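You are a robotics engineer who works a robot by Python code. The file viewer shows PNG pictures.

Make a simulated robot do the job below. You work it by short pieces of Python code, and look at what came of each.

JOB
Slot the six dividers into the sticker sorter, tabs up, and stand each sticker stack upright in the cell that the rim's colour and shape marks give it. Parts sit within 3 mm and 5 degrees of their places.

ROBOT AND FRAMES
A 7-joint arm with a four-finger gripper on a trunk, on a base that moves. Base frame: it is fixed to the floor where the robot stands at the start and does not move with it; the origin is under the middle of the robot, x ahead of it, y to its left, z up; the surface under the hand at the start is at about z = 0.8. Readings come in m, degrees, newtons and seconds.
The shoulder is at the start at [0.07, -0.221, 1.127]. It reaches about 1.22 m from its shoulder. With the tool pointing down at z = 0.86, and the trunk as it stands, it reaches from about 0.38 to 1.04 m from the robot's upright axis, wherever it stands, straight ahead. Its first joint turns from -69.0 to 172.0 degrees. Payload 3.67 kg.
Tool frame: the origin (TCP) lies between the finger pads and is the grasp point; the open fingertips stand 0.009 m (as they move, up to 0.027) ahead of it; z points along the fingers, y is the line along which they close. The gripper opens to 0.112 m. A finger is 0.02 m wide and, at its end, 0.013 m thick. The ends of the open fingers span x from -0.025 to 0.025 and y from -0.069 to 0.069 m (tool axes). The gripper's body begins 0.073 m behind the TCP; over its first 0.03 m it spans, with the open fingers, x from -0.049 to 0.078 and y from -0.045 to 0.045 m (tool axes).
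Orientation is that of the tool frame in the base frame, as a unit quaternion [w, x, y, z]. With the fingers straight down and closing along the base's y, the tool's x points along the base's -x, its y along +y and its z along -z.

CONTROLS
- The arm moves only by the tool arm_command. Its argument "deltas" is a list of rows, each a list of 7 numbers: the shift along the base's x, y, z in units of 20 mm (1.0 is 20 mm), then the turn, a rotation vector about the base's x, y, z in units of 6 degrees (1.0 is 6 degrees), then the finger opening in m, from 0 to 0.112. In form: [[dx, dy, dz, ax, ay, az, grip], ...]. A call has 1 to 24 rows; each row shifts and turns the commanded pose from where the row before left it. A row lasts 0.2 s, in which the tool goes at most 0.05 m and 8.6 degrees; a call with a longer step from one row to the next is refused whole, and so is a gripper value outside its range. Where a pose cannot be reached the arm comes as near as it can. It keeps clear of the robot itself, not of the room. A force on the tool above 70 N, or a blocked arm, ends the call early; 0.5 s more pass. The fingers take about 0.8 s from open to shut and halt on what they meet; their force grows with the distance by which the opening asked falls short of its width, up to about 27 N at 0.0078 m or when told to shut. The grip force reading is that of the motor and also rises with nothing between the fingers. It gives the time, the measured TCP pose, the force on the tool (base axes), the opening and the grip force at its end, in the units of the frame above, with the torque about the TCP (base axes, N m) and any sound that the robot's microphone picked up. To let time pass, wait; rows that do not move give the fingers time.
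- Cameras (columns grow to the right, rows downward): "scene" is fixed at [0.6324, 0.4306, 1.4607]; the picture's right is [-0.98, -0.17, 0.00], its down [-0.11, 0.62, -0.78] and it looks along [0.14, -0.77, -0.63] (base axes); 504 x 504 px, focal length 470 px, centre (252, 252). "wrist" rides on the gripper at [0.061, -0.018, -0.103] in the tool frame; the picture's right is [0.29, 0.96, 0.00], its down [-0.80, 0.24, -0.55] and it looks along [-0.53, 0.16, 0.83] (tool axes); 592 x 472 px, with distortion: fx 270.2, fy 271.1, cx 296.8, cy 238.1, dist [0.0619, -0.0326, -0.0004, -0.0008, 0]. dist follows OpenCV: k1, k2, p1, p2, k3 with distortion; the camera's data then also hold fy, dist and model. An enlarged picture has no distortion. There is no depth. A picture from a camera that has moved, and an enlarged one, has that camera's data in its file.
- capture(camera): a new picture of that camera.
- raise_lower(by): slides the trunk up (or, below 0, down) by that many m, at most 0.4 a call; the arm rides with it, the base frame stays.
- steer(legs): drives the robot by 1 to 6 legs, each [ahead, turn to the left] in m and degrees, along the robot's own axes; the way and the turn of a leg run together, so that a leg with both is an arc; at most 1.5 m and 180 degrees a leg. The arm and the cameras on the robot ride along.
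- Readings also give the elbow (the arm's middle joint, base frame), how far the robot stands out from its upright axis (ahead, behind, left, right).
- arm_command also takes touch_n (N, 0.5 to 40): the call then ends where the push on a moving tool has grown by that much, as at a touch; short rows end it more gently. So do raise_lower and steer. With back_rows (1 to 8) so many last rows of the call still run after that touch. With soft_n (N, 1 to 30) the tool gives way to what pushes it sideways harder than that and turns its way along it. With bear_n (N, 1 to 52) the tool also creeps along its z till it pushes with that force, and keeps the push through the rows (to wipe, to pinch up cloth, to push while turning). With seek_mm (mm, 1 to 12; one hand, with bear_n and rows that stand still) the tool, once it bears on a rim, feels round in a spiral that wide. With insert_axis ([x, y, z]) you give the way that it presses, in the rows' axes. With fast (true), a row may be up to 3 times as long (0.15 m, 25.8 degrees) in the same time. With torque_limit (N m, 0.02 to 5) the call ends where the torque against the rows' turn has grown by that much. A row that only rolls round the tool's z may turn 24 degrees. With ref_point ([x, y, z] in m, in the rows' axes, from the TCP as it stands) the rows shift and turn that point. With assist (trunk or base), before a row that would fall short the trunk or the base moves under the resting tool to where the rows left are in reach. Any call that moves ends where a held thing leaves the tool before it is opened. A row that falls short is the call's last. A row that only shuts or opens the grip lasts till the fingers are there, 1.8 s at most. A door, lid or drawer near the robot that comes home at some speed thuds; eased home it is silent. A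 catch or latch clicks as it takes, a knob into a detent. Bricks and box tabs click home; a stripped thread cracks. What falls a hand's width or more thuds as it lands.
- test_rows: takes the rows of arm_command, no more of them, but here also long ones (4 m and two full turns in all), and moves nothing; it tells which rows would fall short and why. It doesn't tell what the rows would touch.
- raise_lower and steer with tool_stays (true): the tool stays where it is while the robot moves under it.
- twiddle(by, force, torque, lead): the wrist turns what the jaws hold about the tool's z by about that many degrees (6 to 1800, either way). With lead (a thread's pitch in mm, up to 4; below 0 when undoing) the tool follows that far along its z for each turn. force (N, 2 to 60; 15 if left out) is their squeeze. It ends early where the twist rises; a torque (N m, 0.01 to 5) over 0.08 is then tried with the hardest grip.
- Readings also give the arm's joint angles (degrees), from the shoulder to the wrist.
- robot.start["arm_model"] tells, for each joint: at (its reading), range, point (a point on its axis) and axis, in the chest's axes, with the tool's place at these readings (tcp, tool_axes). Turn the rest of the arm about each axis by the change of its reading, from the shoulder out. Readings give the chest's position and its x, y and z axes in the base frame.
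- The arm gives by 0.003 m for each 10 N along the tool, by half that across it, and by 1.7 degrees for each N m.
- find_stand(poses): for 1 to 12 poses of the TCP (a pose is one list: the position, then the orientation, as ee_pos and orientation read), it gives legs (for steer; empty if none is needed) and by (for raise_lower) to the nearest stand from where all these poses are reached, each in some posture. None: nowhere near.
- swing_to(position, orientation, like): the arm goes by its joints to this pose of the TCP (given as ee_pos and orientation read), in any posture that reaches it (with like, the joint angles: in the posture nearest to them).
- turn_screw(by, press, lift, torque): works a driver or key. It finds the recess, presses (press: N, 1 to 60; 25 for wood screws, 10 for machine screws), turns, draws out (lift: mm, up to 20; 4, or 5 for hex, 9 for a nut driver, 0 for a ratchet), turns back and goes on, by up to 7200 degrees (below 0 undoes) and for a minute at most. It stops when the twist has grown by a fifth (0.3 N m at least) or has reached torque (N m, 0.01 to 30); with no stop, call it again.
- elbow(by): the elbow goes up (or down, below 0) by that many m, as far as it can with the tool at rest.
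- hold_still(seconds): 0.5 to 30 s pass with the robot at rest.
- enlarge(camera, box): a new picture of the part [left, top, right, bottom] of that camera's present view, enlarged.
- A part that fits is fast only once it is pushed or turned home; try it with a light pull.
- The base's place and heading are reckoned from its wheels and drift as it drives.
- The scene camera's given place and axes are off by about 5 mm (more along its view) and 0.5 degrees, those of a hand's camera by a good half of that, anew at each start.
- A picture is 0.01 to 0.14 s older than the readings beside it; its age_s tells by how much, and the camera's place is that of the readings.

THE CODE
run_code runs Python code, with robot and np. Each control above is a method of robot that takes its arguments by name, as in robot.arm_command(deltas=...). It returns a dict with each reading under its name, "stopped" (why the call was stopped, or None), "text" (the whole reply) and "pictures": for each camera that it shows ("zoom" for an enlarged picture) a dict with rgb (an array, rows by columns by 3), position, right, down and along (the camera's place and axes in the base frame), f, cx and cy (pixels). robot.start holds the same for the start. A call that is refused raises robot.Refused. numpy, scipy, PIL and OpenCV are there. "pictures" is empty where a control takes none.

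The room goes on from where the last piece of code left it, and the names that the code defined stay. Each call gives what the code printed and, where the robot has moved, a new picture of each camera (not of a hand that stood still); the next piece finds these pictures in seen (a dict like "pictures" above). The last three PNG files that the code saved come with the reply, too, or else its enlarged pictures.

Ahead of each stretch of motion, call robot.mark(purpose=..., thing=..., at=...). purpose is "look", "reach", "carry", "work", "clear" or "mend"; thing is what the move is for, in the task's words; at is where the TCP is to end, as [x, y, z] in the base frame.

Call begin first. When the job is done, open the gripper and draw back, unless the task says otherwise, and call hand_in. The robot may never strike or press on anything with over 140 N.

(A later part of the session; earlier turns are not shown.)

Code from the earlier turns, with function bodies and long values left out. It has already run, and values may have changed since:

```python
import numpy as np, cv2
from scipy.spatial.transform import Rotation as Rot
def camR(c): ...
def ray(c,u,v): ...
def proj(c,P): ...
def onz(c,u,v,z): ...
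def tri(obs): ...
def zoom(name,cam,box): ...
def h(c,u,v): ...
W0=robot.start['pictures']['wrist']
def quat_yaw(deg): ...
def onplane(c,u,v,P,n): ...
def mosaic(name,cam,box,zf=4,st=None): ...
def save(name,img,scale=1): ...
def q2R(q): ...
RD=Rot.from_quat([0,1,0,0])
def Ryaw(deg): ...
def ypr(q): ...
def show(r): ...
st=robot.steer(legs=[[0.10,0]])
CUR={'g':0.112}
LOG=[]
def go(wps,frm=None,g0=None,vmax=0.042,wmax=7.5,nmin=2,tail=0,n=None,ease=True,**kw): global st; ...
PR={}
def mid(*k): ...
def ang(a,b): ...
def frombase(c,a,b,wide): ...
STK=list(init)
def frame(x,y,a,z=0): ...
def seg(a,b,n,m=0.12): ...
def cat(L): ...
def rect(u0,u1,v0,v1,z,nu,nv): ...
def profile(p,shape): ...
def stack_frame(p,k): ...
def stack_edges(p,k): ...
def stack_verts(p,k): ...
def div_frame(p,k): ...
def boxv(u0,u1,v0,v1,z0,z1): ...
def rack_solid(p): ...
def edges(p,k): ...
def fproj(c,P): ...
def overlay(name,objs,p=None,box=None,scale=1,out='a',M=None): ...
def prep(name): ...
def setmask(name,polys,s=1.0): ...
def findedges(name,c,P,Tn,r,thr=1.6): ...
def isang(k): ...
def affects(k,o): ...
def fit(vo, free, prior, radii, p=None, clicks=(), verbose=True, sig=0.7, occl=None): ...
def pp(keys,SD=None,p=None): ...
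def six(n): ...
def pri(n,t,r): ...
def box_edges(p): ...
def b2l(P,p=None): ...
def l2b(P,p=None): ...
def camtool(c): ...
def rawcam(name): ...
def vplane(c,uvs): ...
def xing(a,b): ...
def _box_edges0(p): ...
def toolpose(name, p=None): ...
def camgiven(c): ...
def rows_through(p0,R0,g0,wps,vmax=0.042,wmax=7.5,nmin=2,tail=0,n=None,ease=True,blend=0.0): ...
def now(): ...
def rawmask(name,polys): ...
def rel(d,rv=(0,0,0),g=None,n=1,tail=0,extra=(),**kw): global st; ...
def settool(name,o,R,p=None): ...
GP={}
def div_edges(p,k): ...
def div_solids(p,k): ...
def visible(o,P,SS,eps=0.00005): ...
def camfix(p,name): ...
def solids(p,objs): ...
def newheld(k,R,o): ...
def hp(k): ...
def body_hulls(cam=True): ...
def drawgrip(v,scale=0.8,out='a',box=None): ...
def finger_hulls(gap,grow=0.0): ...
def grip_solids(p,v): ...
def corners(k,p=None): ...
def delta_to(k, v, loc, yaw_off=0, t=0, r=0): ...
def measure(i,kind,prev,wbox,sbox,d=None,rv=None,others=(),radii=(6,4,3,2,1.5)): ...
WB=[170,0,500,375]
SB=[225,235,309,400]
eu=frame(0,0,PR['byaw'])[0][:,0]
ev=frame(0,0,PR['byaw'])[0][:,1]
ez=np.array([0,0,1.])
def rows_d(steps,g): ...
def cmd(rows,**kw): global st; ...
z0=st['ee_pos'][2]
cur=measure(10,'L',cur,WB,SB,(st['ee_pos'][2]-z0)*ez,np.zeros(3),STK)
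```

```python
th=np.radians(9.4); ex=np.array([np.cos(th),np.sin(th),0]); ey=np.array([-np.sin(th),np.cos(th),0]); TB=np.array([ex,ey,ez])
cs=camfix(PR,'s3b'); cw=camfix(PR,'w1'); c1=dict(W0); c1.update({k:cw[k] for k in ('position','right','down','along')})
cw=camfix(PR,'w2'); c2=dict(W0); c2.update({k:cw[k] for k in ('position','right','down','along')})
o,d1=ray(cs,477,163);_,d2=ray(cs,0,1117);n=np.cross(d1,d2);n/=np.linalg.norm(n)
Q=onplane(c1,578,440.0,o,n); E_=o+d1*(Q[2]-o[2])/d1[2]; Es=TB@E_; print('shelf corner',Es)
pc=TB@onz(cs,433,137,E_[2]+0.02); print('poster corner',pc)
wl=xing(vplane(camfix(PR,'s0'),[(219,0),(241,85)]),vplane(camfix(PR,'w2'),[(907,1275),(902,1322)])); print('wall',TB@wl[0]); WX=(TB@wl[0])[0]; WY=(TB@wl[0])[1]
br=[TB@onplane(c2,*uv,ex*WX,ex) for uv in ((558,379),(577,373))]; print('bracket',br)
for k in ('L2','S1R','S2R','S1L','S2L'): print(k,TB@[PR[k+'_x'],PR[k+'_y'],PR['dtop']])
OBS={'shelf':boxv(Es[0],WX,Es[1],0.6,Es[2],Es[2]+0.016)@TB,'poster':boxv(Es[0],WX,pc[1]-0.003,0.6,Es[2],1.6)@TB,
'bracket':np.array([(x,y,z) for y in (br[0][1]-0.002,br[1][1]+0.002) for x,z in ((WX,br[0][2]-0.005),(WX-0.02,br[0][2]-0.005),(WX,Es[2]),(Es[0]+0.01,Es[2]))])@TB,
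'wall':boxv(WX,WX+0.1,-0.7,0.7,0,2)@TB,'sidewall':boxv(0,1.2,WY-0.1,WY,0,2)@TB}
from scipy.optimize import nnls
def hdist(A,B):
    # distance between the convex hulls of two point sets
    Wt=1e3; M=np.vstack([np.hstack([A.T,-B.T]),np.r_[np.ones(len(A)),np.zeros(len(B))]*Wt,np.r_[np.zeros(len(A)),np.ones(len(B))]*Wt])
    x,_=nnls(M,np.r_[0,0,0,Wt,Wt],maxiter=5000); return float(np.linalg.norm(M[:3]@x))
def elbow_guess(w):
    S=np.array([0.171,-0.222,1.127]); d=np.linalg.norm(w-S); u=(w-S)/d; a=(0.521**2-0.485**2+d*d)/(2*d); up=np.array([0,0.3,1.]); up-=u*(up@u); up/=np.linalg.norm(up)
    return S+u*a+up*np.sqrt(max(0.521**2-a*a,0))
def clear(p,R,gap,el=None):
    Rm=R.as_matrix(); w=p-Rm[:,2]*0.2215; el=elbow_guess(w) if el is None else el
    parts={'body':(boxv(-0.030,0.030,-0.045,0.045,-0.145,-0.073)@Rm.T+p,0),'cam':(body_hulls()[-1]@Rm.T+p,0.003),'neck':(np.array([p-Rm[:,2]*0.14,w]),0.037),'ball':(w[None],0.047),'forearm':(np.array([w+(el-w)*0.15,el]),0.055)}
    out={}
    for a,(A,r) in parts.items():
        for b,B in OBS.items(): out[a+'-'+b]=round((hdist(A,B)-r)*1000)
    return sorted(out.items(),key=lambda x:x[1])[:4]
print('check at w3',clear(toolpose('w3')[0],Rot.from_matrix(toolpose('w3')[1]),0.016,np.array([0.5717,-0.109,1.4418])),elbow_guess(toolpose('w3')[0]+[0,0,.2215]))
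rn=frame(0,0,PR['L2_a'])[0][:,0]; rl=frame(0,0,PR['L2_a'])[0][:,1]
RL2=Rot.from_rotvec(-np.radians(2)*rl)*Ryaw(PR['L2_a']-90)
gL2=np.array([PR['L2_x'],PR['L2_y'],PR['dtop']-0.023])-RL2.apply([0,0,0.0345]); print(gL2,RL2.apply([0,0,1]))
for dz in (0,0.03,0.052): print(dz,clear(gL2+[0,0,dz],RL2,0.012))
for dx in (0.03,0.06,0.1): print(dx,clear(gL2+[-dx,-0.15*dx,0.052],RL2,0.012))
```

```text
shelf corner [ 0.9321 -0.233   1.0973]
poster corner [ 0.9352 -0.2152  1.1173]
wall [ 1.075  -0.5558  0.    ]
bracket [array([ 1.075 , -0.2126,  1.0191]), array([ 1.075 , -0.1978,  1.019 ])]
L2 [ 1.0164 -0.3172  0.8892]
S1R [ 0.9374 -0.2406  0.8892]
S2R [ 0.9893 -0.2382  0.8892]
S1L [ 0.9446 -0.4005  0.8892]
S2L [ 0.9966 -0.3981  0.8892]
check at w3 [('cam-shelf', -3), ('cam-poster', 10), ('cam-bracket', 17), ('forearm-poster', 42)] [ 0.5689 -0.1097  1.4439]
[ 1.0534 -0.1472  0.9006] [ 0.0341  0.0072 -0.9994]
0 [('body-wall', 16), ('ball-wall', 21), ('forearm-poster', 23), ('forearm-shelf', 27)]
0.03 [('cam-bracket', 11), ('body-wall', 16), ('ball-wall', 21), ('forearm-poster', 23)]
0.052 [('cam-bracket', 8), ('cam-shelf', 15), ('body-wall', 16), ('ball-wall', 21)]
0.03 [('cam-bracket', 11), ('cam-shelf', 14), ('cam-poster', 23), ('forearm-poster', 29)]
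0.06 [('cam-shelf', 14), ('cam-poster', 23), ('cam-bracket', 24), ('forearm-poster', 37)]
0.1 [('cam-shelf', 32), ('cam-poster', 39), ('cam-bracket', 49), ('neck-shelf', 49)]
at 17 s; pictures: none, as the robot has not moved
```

```python
RL2=Rot.from_rotvec(np.radians(4)*rn)*Rot.from_rotvec(-np.radians(2)*rl)*Ryaw(PR['L2_a']-90)
gL2=np.array([PR['L2_x'],PR['L2_y'],PR['dtop']-0.023])-Rot.from_rotvec(-np.radians(2)*rl).apply([0,0,-0.0348]); print(gL2,RL2.apply([0,0,1]))
for dz in (0,0.03,0.052): print(dz,clear(gL2+[0,0,dz],RL2,0.012))
def tp(v):
    o,R=toolpose(v); return o,Rot.from_matrix(R)
o,R=tp('w10')
robot.mark(purpose='clear',thing='first long divider',at=list(o+[0,0,0.03]))
cmd([[0,0,0,0,0,0,0.010]]+rows_d([0.005*ez,0.012*ez,0.016*ez],0.010))
robot.mark(purpose='reach',thing='second long divider',at=list(gL2))
o=o+[0,0,0.033]
hv=gL2+[0,0,0.030]
go([([0.77,-0.172,0.93],R,0.010),([0.95,-0.162,0.948],RL2,0.010),(hv+[-0.012,-0.002,0.012],RL2,0.010,0.035),(hv,RL2,0.010,0.015)],frm=(o,R))
def locate(i,objs,box=(100,0,500,360),guess=None,sbox=None,occl=None,radii=(14,10,7,5,3,2)):
    w='w%d'%i; mosaic(w,'wrist',list(box),4,st); GP[w]=w
    best=None; starts=[None] if guess is None else [guess,None]
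    for g in starts:
        for k in six(w): PR[k]=0.0
        if g is not None: settool(w,g[0],g[1].as_matrix())
        pr={k:(PR[k],0.2 if isang(k) else 0.002) for k in six(w)}
        fit({w:objs},six(w),pr,radii,verbose=False,occl={w:occl or objs}); s=score(w,objs,occl)
        if best is None or s[0]>best[0][0]: best=(s,{k:PR[k] for k in six(w)})
    PR.update(best[1]); o,R=tp(w); print(w,'inliers',best[0],'tool',o,(R*RD.inv()).as_euler('ZYX',degrees=True).round(2),'vs reading',((o-st['ee_pos'])*1000).round(1))
    if guess is not None: print('   vs plan',((o-guess[0])*1000).round(2),np.degrees((R*guess[1].inv()).as_rotvec()).round(2))
    return o,R
def score(w,objs,occl=None,p=None):
    p=p or PR;c=camfix(p,w);SS=solids(p,occl or objs);n=0;m=0
    for o in objs:
        P,Tn=edges(p,o);vi=visible(c['position'],P,SS)
        if vi.sum()==0: continue
        i,tg,nn=findedges(w,c,P[vi],Tn[vi],4)
        if len(i): r=np.einsum('ij,ij->i',fproj(c,P[vi][i])-tg,nn); n+=(np.abs(r)<1).sum(); m+=len(i)
    return int(n),m
RACK=['L2','S1R','S2R','S1L','S2L']
o,R=locate(11,RACK+STK,guess=(hv,RL2)); overlay('w11',RACK+STK,scale=0.7)
```

```text
[ 1.0534 -0.1472  0.9009] [ 0.0197  0.0754 -0.997 ]
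0 [('body-wall', 16), ('ball-wall', 20), ('neck-wall', 27), ('cam-bracket', 30)]
0.03 [('body-wall', 16), ('cam-bracket', 17), ('ball-wall', 20), ('neck-wall', 27)]
0.052 [('cam-shelf', 15), ('body-wall', 16), ('cam-bracket', 17), ('ball-wall', 20)]
t 18.6 pos [0.7075, -0.1761, 0.8835] ypr [-80.59  -0.19   0.31] F [-0.4, -0.3, 0.5] T [-0.02, -0.04, -0.01] gap 0.0099 gf 0.1 stop None
   j [146.1, -10.5, -0.7, 123.6, 23.2, -23.4, 64.4] base [0.0986, -0.0002, 0.0] chest [0.1014, -0.0006, 1.1269] []
t 22.1 pos [1.0543, -0.1477, 0.9317] ypr [-78.24   3.86   2.03] F [0.1, 0.0, 0.4] T [0.0, 0.01, -0.01] gap 0.0099 gf 0.1 stop None
   j [122.8, -9.4, -8.0, 65.5, 18.9, -57.5, 71.5] base [0.0986, -0.0002, 0.0] chest [0.1015, -0.0007, 1.1269] []
   rows 12 err mm [ 0.93 -0.49  0.75] deg [-0.13 -0.06 -0.2 ]
w11 inliers (137, 162) tool [ 1.0551 -0.1467  0.9304] [-78.13   3.91   1.92] vs reading [ 0.8  1.  -1.3]
   vs plan [ 1.77  0.53 -0.54] [-0.1   0.06 -0.09]
at 22 s; pictures: scene, wrist, a.png
```

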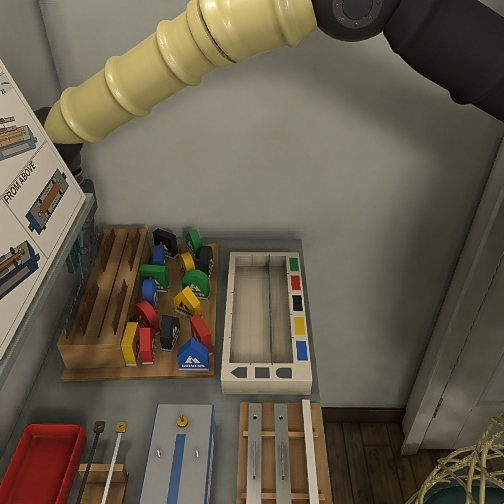

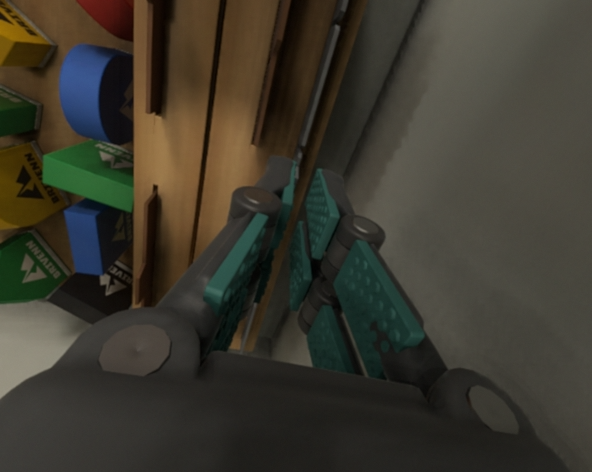

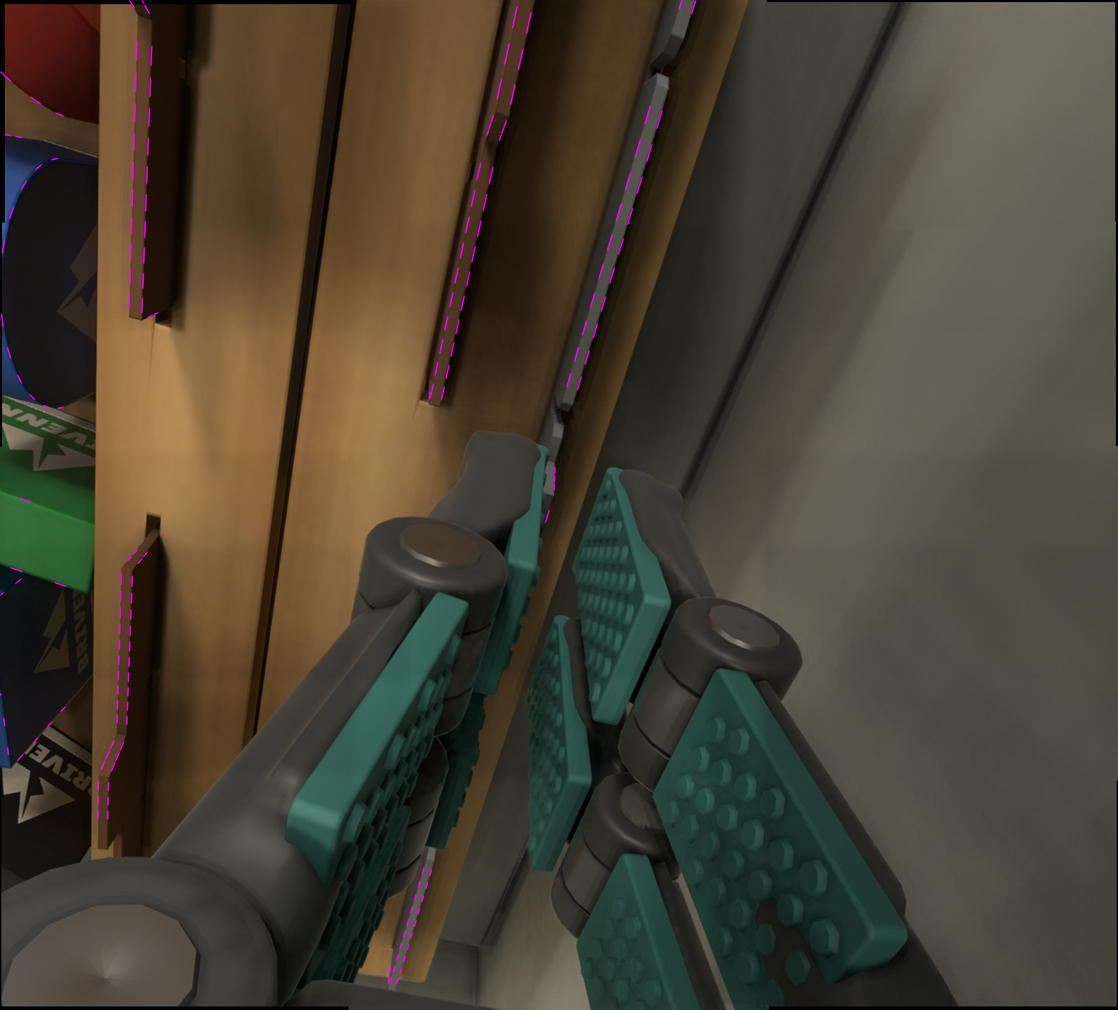

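```python
for i in (6,7,8):
    o_,R_=toolpose('w%d'%i);Rd,od=div_frame(PR,'LH%d'%i); print((od-o_)@R_*1000,np.degrees(Rot.from_matrix(R_.T@Rd@(Ryaw(-90).as_matrix().T).T).as_rotvec()))
go([(gL2+[0,0,0.022],RL2,0.010,0.01),(gL2,RL2,0.010,0.012)],frm=(o,R),tail=0)
o,R=locate(12,RACK+STK,guess=(gL2,RL2),radii=(7,5,3,2))
print('L2 in tool',(np.array([PR['L2_x'],PR['L2_y'],PR['dtop']-0.023])-o)@R.as_matrix()*1000)
```

```text
[ 0.9421  0.3723 11.3845] [ 0.0763  0.2561 -0.029 ]
[ 0.9559  0.3999 11.4773] [ 0.1539  0.1131 -0.0188]
[ 0.9633  0.4151 11.4905] [ 0.1982  0.0633 -0.0153]
t 23.2 pos [1.0531, -0.1483, 0.8994] ypr [-78.24   3.86   2.03] F [0.1, 0.4, -0.1] T [0.04, 0.0, 0.02] gap 0.0099 gf 0.1 stop None
   j [121.1, -9.3, -7.9, 66.1, 19.1, -55.2, 71.2] base [0.0986, -0.0002, 0.0] chest [0.1016, -0.0007, 1.1269] []
   rows 4 err mm [-0.27 -1.09 -1.55] deg [-0.13 -0.06 -0.2 ]
w12 inliers (85, 141) tool [ 1.0525 -0.1472  0.9007] [-78.04   3.72   1.64] vs reading [-0.6  1.1  1.3]
   vs plan [-0.84  0.05 -0.25] [-0.35  0.3   0.02]
L2 in tool [-2.4616  1.0376 34.4832]
at 23 s; pictures: scene, wrist, 276_zoom.png, 277_zoom.png, 278_zoom.png
```

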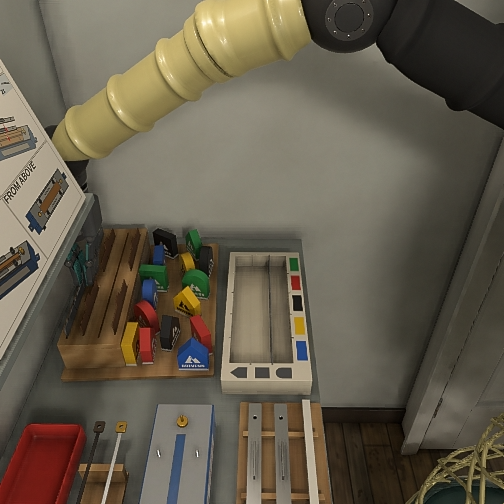

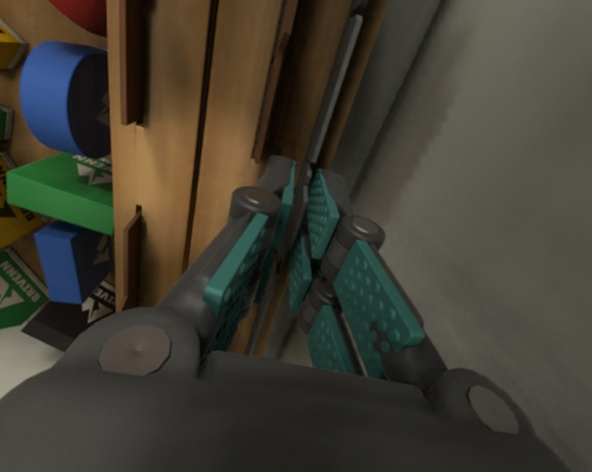

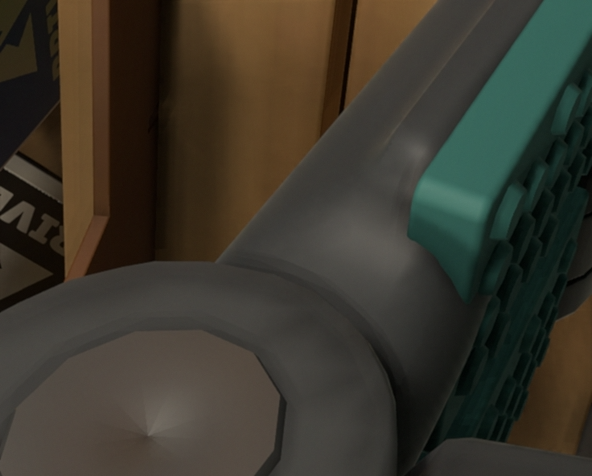

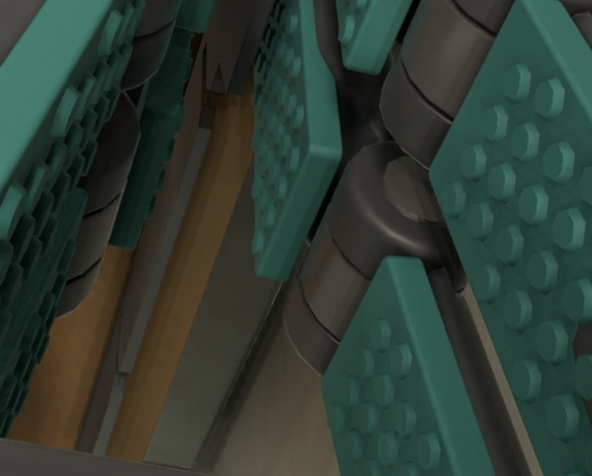

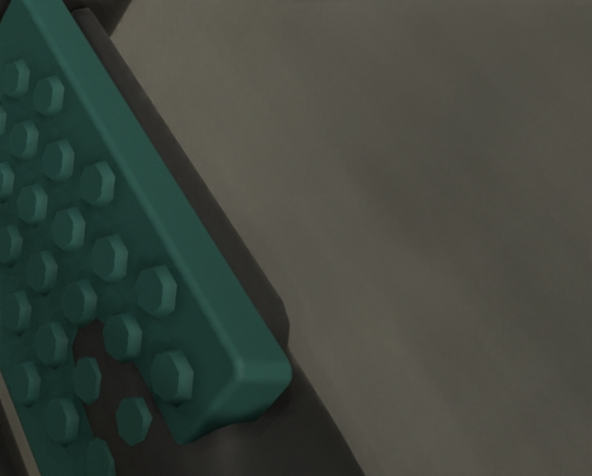

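```python
d=R.apply([0,0.0005,0]); cmd(rows_d([d],0.0)+[[0,0,0,0,0,0,0.0]])
assert 0.001<st['finger_gap']<0.003
o=o+d
def inhand_guess(k,o,R):
    # the divider as it will sit in the jaws: on their mid plane, its place in that plane as it was in the rack
    Rd,od=div_frame(PR,k); Rm=R.as_matrix(); t=(od-o)@Rm; t[1]=0.0004
    Ri=Rm.T@Rd; nx=np.array([0,np.sign(Ri[1,0]),0]); ly=Ri[:,1].copy(); ly[1]=0; ly/=np.linalg.norm(ly)
    return np.column_stack([nx,ly,np.cross(nx,ly)]),t
def tool_for(Ri,ti,loc,yaw_off):
    Rg=frame(0,0,PR['byaw']+yaw_off)[0]; og=l2b(loc)+Rg@[0,0,PR['dH']]; Rt=Rg@Ri.T
    return og-Rt@ti,Rot.from_matrix(Rt)
Ri,ti=inhand_guess('L2',o,R); hov,Rg=tool_for(Ri,ti,[0.018,0,0.004],0); print(hov,(Rg*RD.inv()).as_euler('ZYX',degrees=True))
up=Rot.from_rotvec(-np.radians(2)*rl).apply(ez)
robot.mark(purpose='carry',thing='second long divider',at=list(hov-[0,0,0.032]))
go([(o+up*0.016,R,0.0,0.009),(o+up*0.044,R,0.0,0.02),(o+up*0.05+[-0.02,-0.003,0],R,0.0,0.03),([0.80,hov[1]+0.004,0.945],Rg,0.0),(hov+[0.006,0,0.028],Rg,0.0,0.035),(hov,Rg,0.0,0.014)],frm=(o,R),tail=1)
def measure2(i,kind,guess,Ri,ti,wbox,sbox,others=(),radii=(7,5,3,2,1.5)):
    w,s,k='w%d'%i,'s%d'%i,kind+'H%d'%i
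    o,R=locate(i,['box']+list(others),wbox,guess); R=R.as_matrix(); vo={w:['box',k]+list(others)}
    if sbox is not None: mosaic(s,'scene',sbox,6,st); GP[s]=w; vo[s]=['box',k]+[q for q in others if q not in STK]
    newheld(k,R@Ri,o+R@ti)
    pr=pri(w,0.003,0.3); pr.update({q:(PR[q],0.5 if isang(q) else 0.001) for q in hp(k)})
    SD=fit(vo,six(w)+hp(k),pr,radii); o,R=toolpose(w); Rd2,od2=div_frame(PR,k)
    print('in-hand change',((od2-o)@R-ti)*1000,np.degrees(Rot.from_matrix(R.T@Rd2@Ri.T).as_rotvec()).round(2)); pp(hp(k),SD); print(corners(k).round(2))
    return w,k
newheld('LP1',*div_frame(PR,'LH10'));PR['LP1_z']-=0.0004;PR['LP1_r']=0
cur=measure2(13,'L',(hov,Rg),Ri,ti,[100,0,500,375],SB,STK)
overlay('s13',['box','LH13','LP1'],box=(100,600,330,830),scale=5,out='b');overlay('w13',['box','LH13','LP1']+STK,scale=0.7)
```

```text
t 24.2 pos [1.0533, -0.148, 0.8992] ypr [-78.05   3.95   2.7 ] F [1.1, 0.0, 0.1] T [0.01, -0.02, 0.1] gap 0.0021 gf 22.4 stop None
   j [121.3, -9.3, -7.7, 66.6, 19.2, -54.4, 70.9] base [0.0986, -0.0002, 0.0] chest [0.1017, -0.0006, 1.1269] []
[ 0.7441 -0.1688  0.8831] [-80.5233   3.7194   0.    ]
t 27.6 pos [0.7421, -0.1686, 0.884] ypr [-80.24   3.79   0.4 ] F [0.1, 2.0, -0.2] T [0.01, -0.02, 0.04] gap 0.0021 gf 22.5 stop None
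   j [144.0, -8.0, -0.7, 118.8, 24.1, -26.8, 62.6] base [0.0986, -0.0002, 0.0] chest [0.1017, -0.0007, 1.1269] []
   rows 16 err mm [-1.96  0.24  0.87] deg [ 0.14 -0.39  0.25]
w13 inliers (221, 228) tool [ 0.742  -0.1684  0.8843] [-80.24   3.74   0.47] vs reading [-0.1  0.2  0.3]
   vs plan [-2.08  0.43  1.13] [ 0.1  -0.46  0.26]
w13 296 med 0.25 in1 0.96 | s13 456 med 0.22 in1 0.91 | 
in-hand change [ 0.3617  0.0109 -0.8292] [ 0.31 -0.13 -0.01]
LH13_x=742.44(0.02)  LH13_y=-168.24(0.03)  LH13_z=873.54(0.06)  LH13_a=9.76(0.01)  LH13_t=-0.19(0.05)  LH13_r=-0.10(0.04)
[[  16.9  -140.89    6.24]
 [  15.49  142.94    5.74]
 [  16.8  -140.84   34.68]
 [  15.39  142.98   34.18]]
at 28 s; pictures: scene, wrist, b.png, a.png
```

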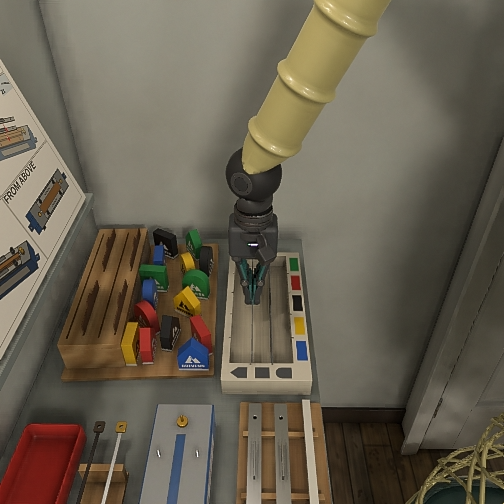

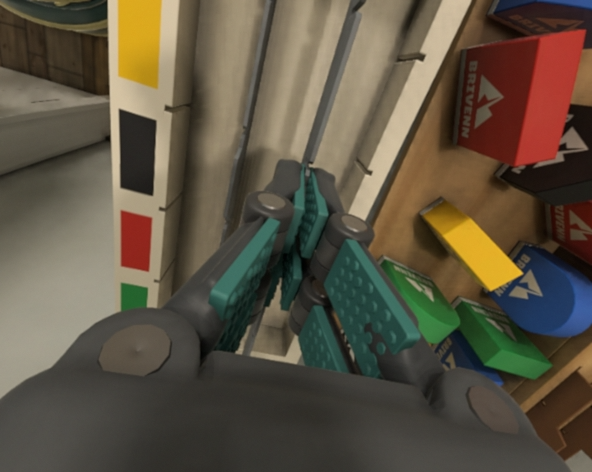

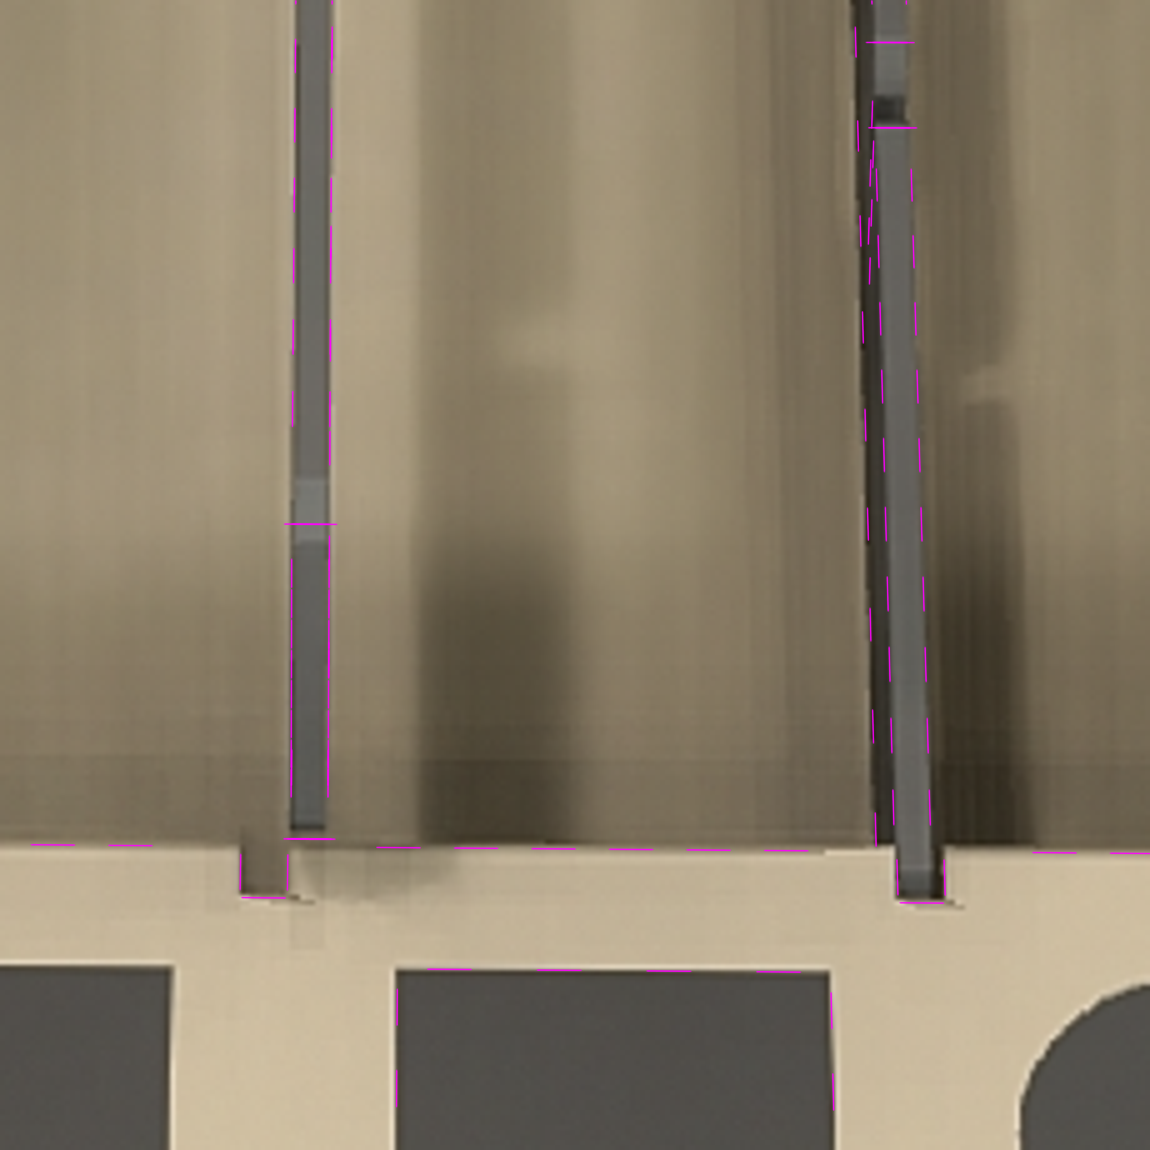

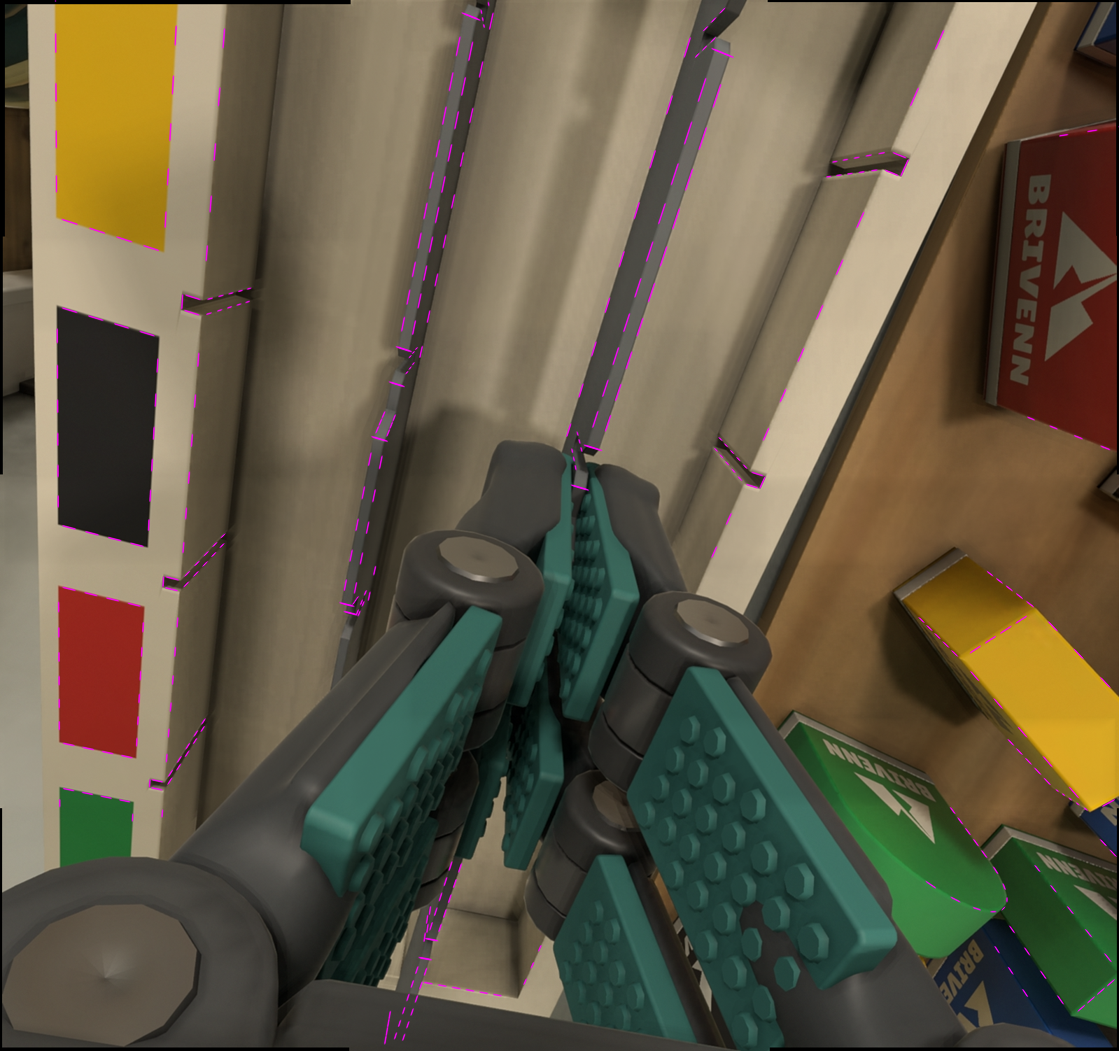

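```python
WB=[100,0,500,375]
d,rv=delta_to(cur[1],cur[0],[0.018,0,0.0017],t=PR[cur[1]+'_t']); print(d*1000,rv)
rel(d,rv,n=2,tail=2)
cur=measure(14,'L',cur,WB,SB,d,rv,STK)
overlay('s14',['box','LH14','LP1'],box=(100,600,330,830),scale=5,out='b')
```

```text
[ 1.9633 -0.7764 -4.2882] [ 0.0988  0.0167 -0.2849]
t 28.4 pos [0.7454, -0.1716, 0.8787] ypr [-80.65   3.79   0.39] F [-1.6, 0.0, -1.0] T [0.0, 0.02, 0.06] gap 0.0021 gf 23.0 stop None
   j [143.4, -8.0, -0.8, 118.5, 24.2, -26.7, 62.7] base [0.0986, -0.0002, 0.0] chest [0.1016, -0.0007, 1.1269] []
w14 286 med 0.28 in1 0.97 | s14 448 med 0.28 in1 0.9 | 
tool [ 0.7442 -0.1696  0.879 ] [-80.607    3.6953   0.4116] moved [ 2.2518 -1.1616 -5.2338] [-0.065  0.07  -0.365]
in-hand change [-0.0036  0.0066 -0.1219] [ 0.01  0.01 -0.06]
LH14_x=744.69(0.02)  LH14_y=-169.43(0.03)  LH14_z=868.42(0.06)  LH14_a=9.46(0.01)  LH14_t=-0.10(0.06)  LH14_r=-0.14(0.04)
[[  18.13 -142.45    1.22]
 [  18.2   141.38    0.53]
 [  18.08 -142.38   29.66]
 [  18.16  141.45   28.97]]
at 28 s; pictures: scene, wrist, b.png
```

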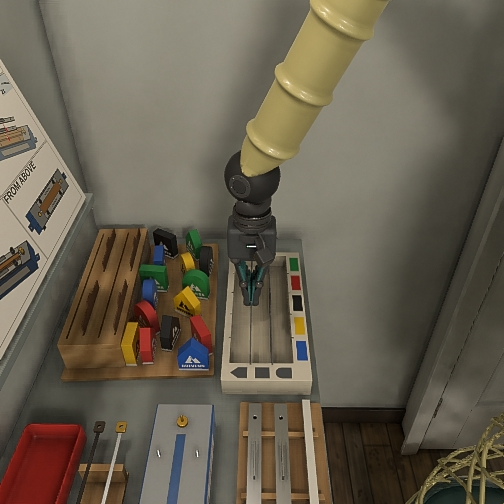

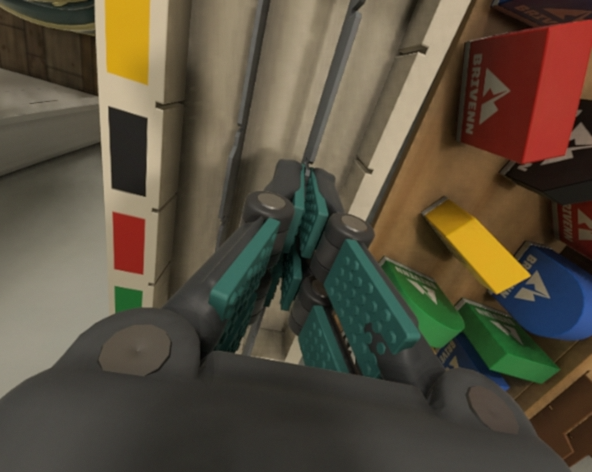

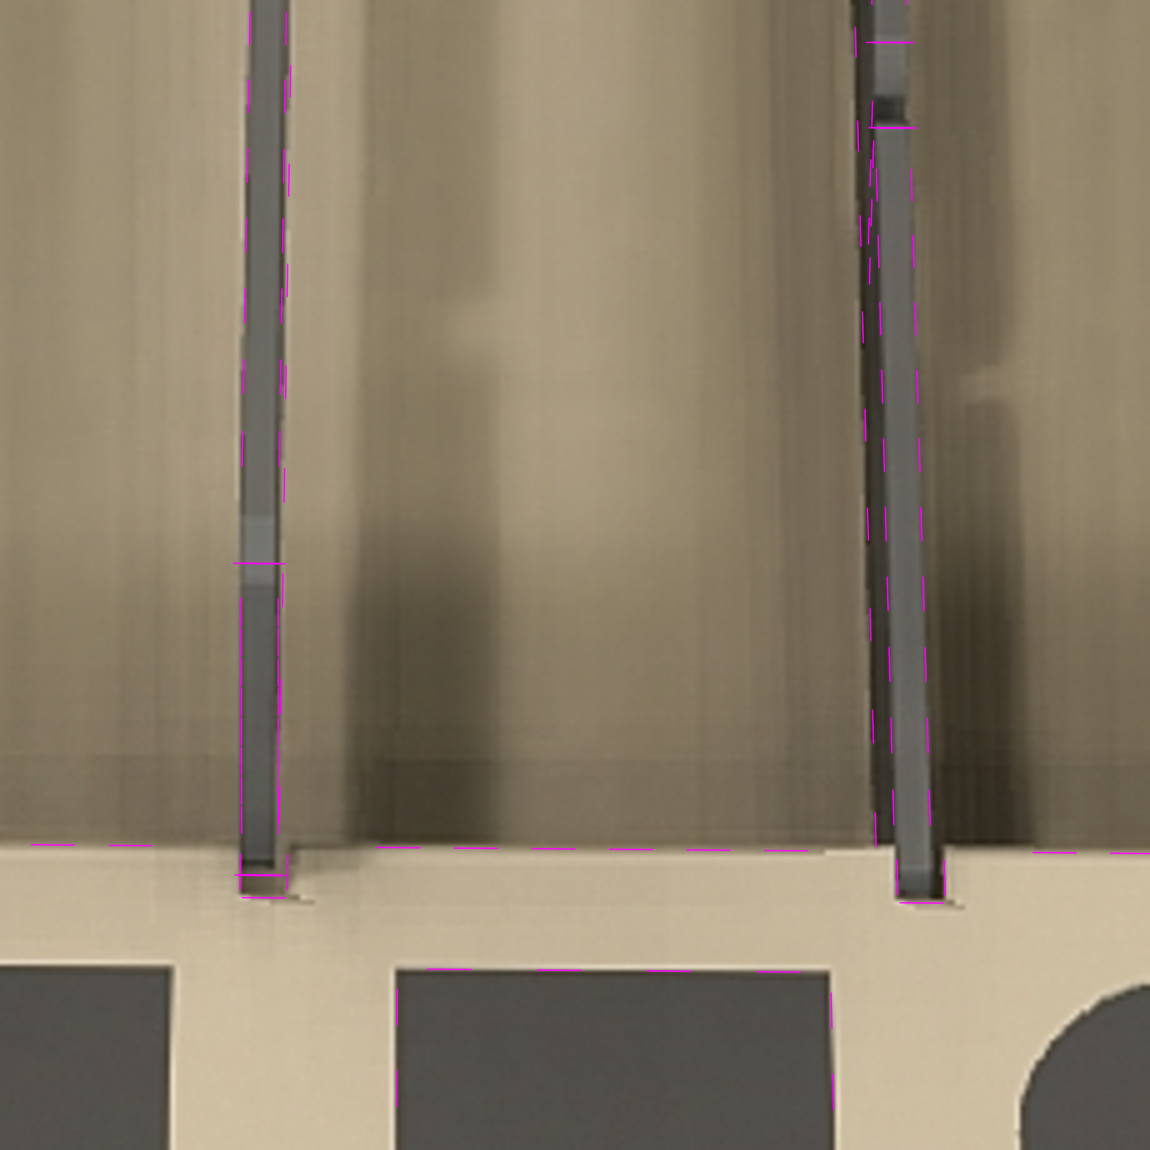

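```python
robot.mark(purpose='work',thing='slot the second long divider',at=list(toolpose('w14')[0]-[0,0,0.03]))
z0=st['ee_pos'][2]
cmd(rows_d([-0.00028*eu+0.0005*ev,-0.0008*ez,-0.0015*ez,-0.003*ez]+[-0.00003*eu-0.0045*ez]*4+[-0.003*ez,-0.002*ez,-0.0015*ez,-0.001*ez,-0.001*ez],0.0),touch_n=8)
print('down',z0-st['ee_pos'][2])
cur=measure(15,'L',cur,WB,SB,(st['ee_pos'][2]-z0)*ez,np.zeros(3),STK+['LP1'],radii=(8,6,4,3,2,1.5))
overlay('s15',['box','LH15','LP1'],box=(100,600,330,830),scale=5,out='b')
```

```text
t 31.2 pos [0.7439, -0.17, 0.85] ypr [-80.82   3.79   0.39] F [0.5, 1.9, 6.5] T [0.35, 0.07, 0.17] gap 0.0021 gf 22.3 stop None
   j [140.3, -7.2, -0.4, 118.2, 24.7, -23.7, 62.1] base [0.0986, -0.0002, 0.0] chest [0.1012, -0.0005, 1.127] []
down 0.02870000000000006
w15 228 med 0.32 in1 0.89 | s15 537 med 0.27 in1 0.89 | 
tool [ 0.744  -0.1689  0.8499] [-80.699    3.9299   0.3721] moved [ -0.2023   0.7141 -29.0899] [ 0.225  0.077 -0.089]
in-hand change [ 0.0298  0.0042 -0.078 ] [0.18 0.   0.02]
LH15_x=744.47(0.02)  LH15_y=-168.65(0.04)  LH15_z=839.41(0.08)  LH15_a=9.37(0.01)  LH15_t=0.13(0.06)  LH15_r=0.10(0.06)
[[  17.7  -141.53  -28.37]
 [  18.25  142.3   -27.9 ]
 [  17.76 -141.58    0.07]
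 [  18.31  142.25    0.54]]
at 31 s; pictures: scene, wrist, b.png
```

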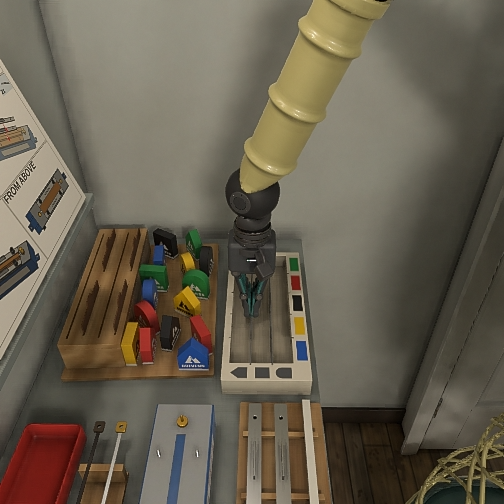

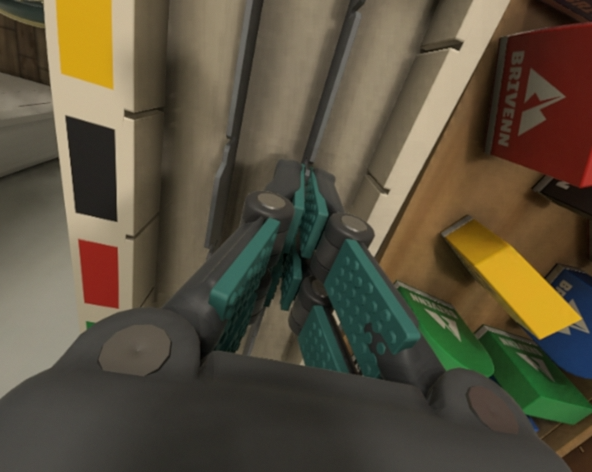

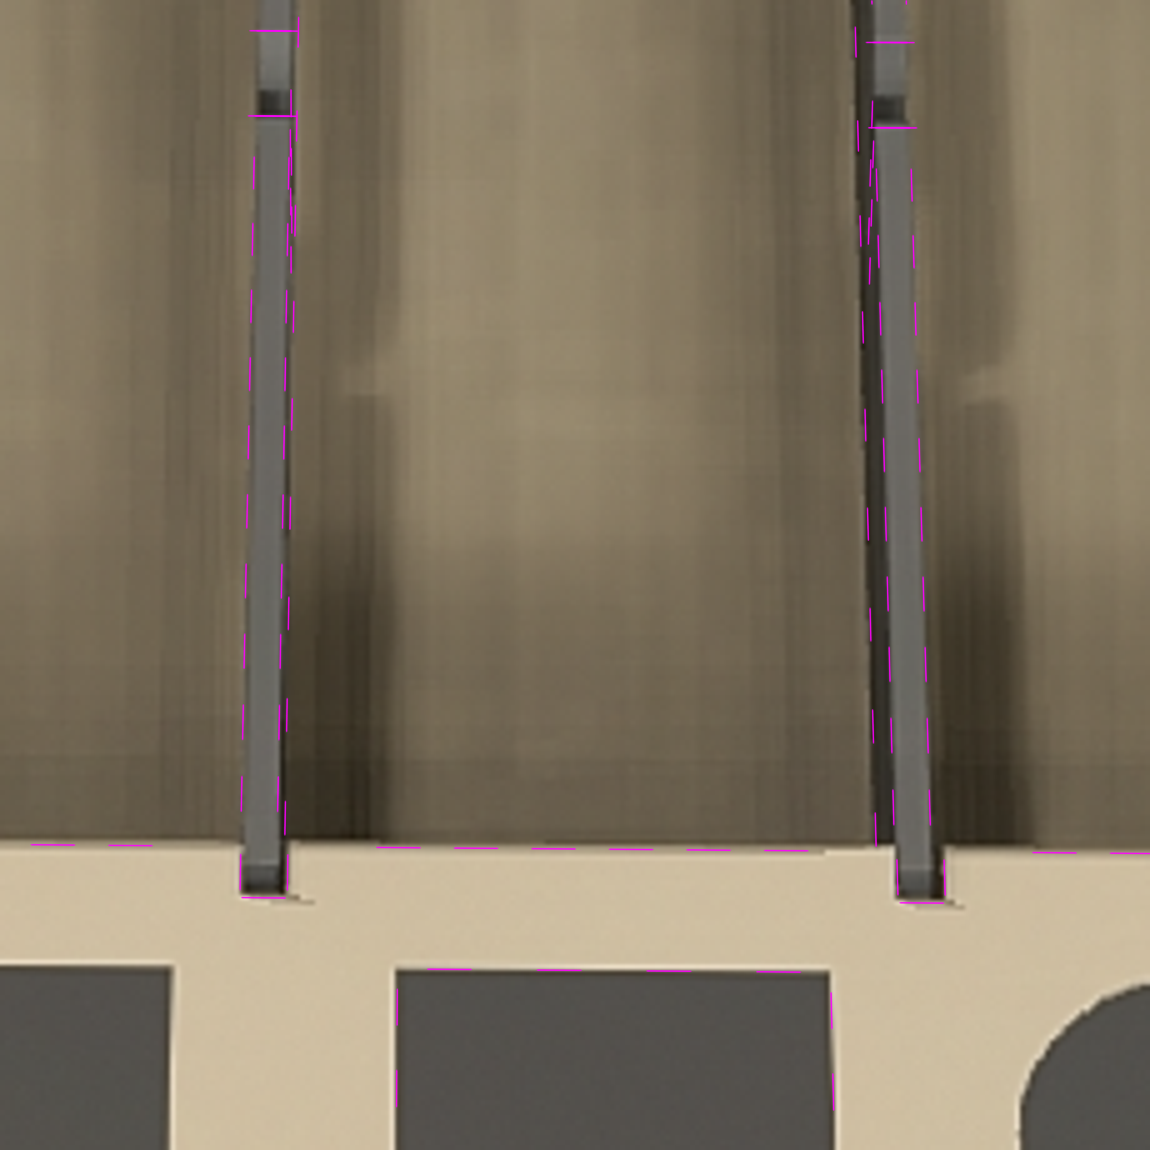

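```python
newheld('LP2',*div_frame(PR,'LH15'));PR['LP2_z']-=0.0003;PR['LP2_r']=0;PR['LP2_a']=PR['byaw']
def short_grasp(k,tilt,uc,D,lean=2.0):
    # lean: tool top toward +x, following part of the divider's own lean
    Rd,od=div_frame(PR,k); a=PR[k+'_a']; rn=frame(0,0,a)[0][:,0]; rl=frame(0,0,a)[0][:,1]
    piv=od+Rd@[0,0,-0.0232]; Rl=Rot.from_rotvec(np.radians(lean)*rl)
    R=Rl*Rot.from_rotvec(np.radians(tilt)*rn)*Ryaw(a-90)
    tip=piv+Rl.apply(-uc*rl+(0.0232-D)*ez)
    return tip-R.apply([0,0.0004,0.0245]),R
for k in ('S1R','S2R'):
    for tl in (10,13,16,20):
        g,R=short_grasp(k,tl,0.017,0.008,0)
        print(k,tl,g.round(4),clear(g,R,0.012)[:3],'| up15',clear(g+[0,0,0.015],R,0.012)[:2],'| up30',clear(g+[0,0,0.03],R,0.012)[:2],'| up45',clear(g+[0,0,0.045],R,0.012)[:2])
for k in ('S1L','S2L'):
    g,R=short_grasp(k,0,0.018,0.0125,0); print(k,g,clear(g,R,0.012),clear(g+[0,0,0.05],R,0.012))
```

```text
S1R 10 [ 0.9662 -0.1055  0.9054] [('ball-shelf', 21), ('neck-shelf', 25), ('forearm-poster', 28)] | up15 [('neck-shelf', 22), ('ball-shelf', 25)] | up30 [('cam-shelf', 16), ('cam-poster', 16)] | up45 [('cam-shelf', 2), ('cam-poster', 2)]
S1R 13 [ 0.9665 -0.1067  0.9051] [('ball-shelf', 33), ('neck-shelf', 36), ('forearm-poster', 37)] | up15 [('cam-shelf', 28), ('cam-poster', 29)] | up30 [('cam-shelf', 14), ('cam-poster', 15)] | up45 [('cam-shelf', 0), ('cam-poster', 3)]
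S1R 16 [ 0.9668 -0.108   0.9048] [('cam-shelf', 42), ('cam-poster', 44), ('cam-bracket', 44)] | up15 [('cam-shelf', 27), ('cam-poster', 30)] | up30 [('cam-shelf', 12), ('cam-poster', 17)] | up45 [('cam-shelf', 0), ('cam-poster', 5)]
S1R 20 [ 0.9671 -0.1095  0.9043] [('cam-shelf', 42), ('cam-poster', 47), ('cam-bracket', 48)] | up15 [('cam-shelf', 28), ('cam-poster', 32)] | up30 [('cam-shelf', 14), ('cam-poster', 19)] | up45 [('cam-shelf', 3), ('cam-poster', 8)]
S2R 10 [ 1.0174 -0.0946  0.9053] [('forearm-poster', 9), ('cam-bracket', 13), ('forearm-shelf', 14)] | up15 [('cam-bracket', 1), ('forearm-poster', 9)] | up30 [('cam-bracket', -3), ('forearm-poster', 9)] | up45 [('cam-bracket', -3), ('cam-shelf', 0)]
S2R 13 [ 1.0177 -0.0958  0.9051] [('cam-bracket', 13), ('forearm-poster', 20), ('forearm-shelf', 22)] | up15 [('cam-bracket', 2), ('forearm-poster', 20)] | up30 [('cam-bracket', -3), ('cam-shelf', 13)] | up45 [('cam-bracket', -3), ('cam-shelf', -2)]
S2R 16 [ 1.0179 -0.0971  0.9048] [('cam-bracket', 15), ('forearm-shelf', 30), ('forearm-poster', 30)] | up15 [('cam-bracket', 4), ('cam-shelf', 27)] | up30 [('cam-bracket', -3), ('cam-shelf', 12)] | up45 [('cam-shelf', -3), ('cam-bracket', -3)]
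S2R 20 [ 1.0183 -0.0986  0.9042] [('cam-bracket', 18), ('ball-wall', 36), ('body-wall', 38)] | up15 [('cam-bracket', 7), ('cam-shelf', 27)] | up30 [('cam-bracket', 1), ('cam-shelf', 13)] | up45 [('cam-shelf', -2), ('cam-bracket', 1)]
S1L [ 0.999  -0.2589  0.9012] [('body-wall', 85), ('ball-wall', 85), ('ball-sidewall', 90), ('neck-wall', 95)] [('body-wall', 85), ('ball-wall', 85), ('ball-sidewall', 90), ('cam-shelf', 95)]
S2L [ 1.0498 -0.2481  0.9012] [('body-wall', 33), ('ball-wall', 33), ('neck-wall', 43), ('cam-wall', 80)] [('body-wall', 33), ('ball-wall', 33), ('neck-wall', 43), ('cam-wall', 80)]
at 31 s; pictures: none, as the robot has not moved
```

```python
o,R=tp('w15')
robot.mark(purpose='clear',thing='second long divider',at=list(o+[0,0,0.033]))
cmd([[0,0,0,0,0,0,0.010]]+rows_d([0.005*ez,0.012*ez,0.016*ez],0.010))
o=o+[0,0,0.032]
g,Rg=short_grasp('S1L',0,0.018,0.0125,0)
robot.mark(purpose='reach',thing='first short divider',at=list(g))
go([([0.79,-0.185,0.925],Rg,0.018),(g+[-0.04,0.012,0.05],Rg,0.018),(g+[0,0,0.034],Rg,0.018,0.03),(g,Rg,0.018,0.014)],frm=(o,R),tail=1)
RACK=['S1R','S2R','S1L','S2L']
o,R=locate(16,RACK+STK,box=(0,0,500,360),guess=(g,Rg)); overlay('w16',RACK+STK,scale=0.6)
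```

```text
t 32.9 pos [0.7442, -0.1699, 0.8784] ypr [-80.82   3.79   0.39] F [-0.2, 0.7, -0.4] T [0.0, -0.01, 0.0] gap 0.0098 gf 0.0 stop None
   j [143.4, -7.9, -0.8, 118.5, 24.4, -26.7, 62.6] base [0.0986, -0.0002, 0.0] chest [0.1017, -0.0008, 1.1269] []
t 36.0 pos [0.9992, -0.2605, 0.9001] ypr [-78.23   0.14   0.18] F [-0.5, -0.3, 0.7] T [0.02, 0.05, -0.02] gap 0.0182 gf 0.0 stop None
   j [125.6, -5.6, -12.0, 77.2, 17.2, -50.4, 64.5] base [0.0986, -0.0002, 0.0] chest [0.1016, -0.0007, 1.1269] []
   rows 13 err mm [ 0.24 -1.6  -1.14] deg [ 0.18 -0.14 -0.21]
w16 inliers (113, 210) tool [ 0.9991 -0.2594  0.9   ] [-78.22   0.25   0.  ] vs reading [-0.1  1.1 -0.1]
   vs plan [ 0.1  -0.52 -1.19] [ 0.24  0.05 -0.2 ]
at 36 s; pictures: scene, wrist, a.png
```

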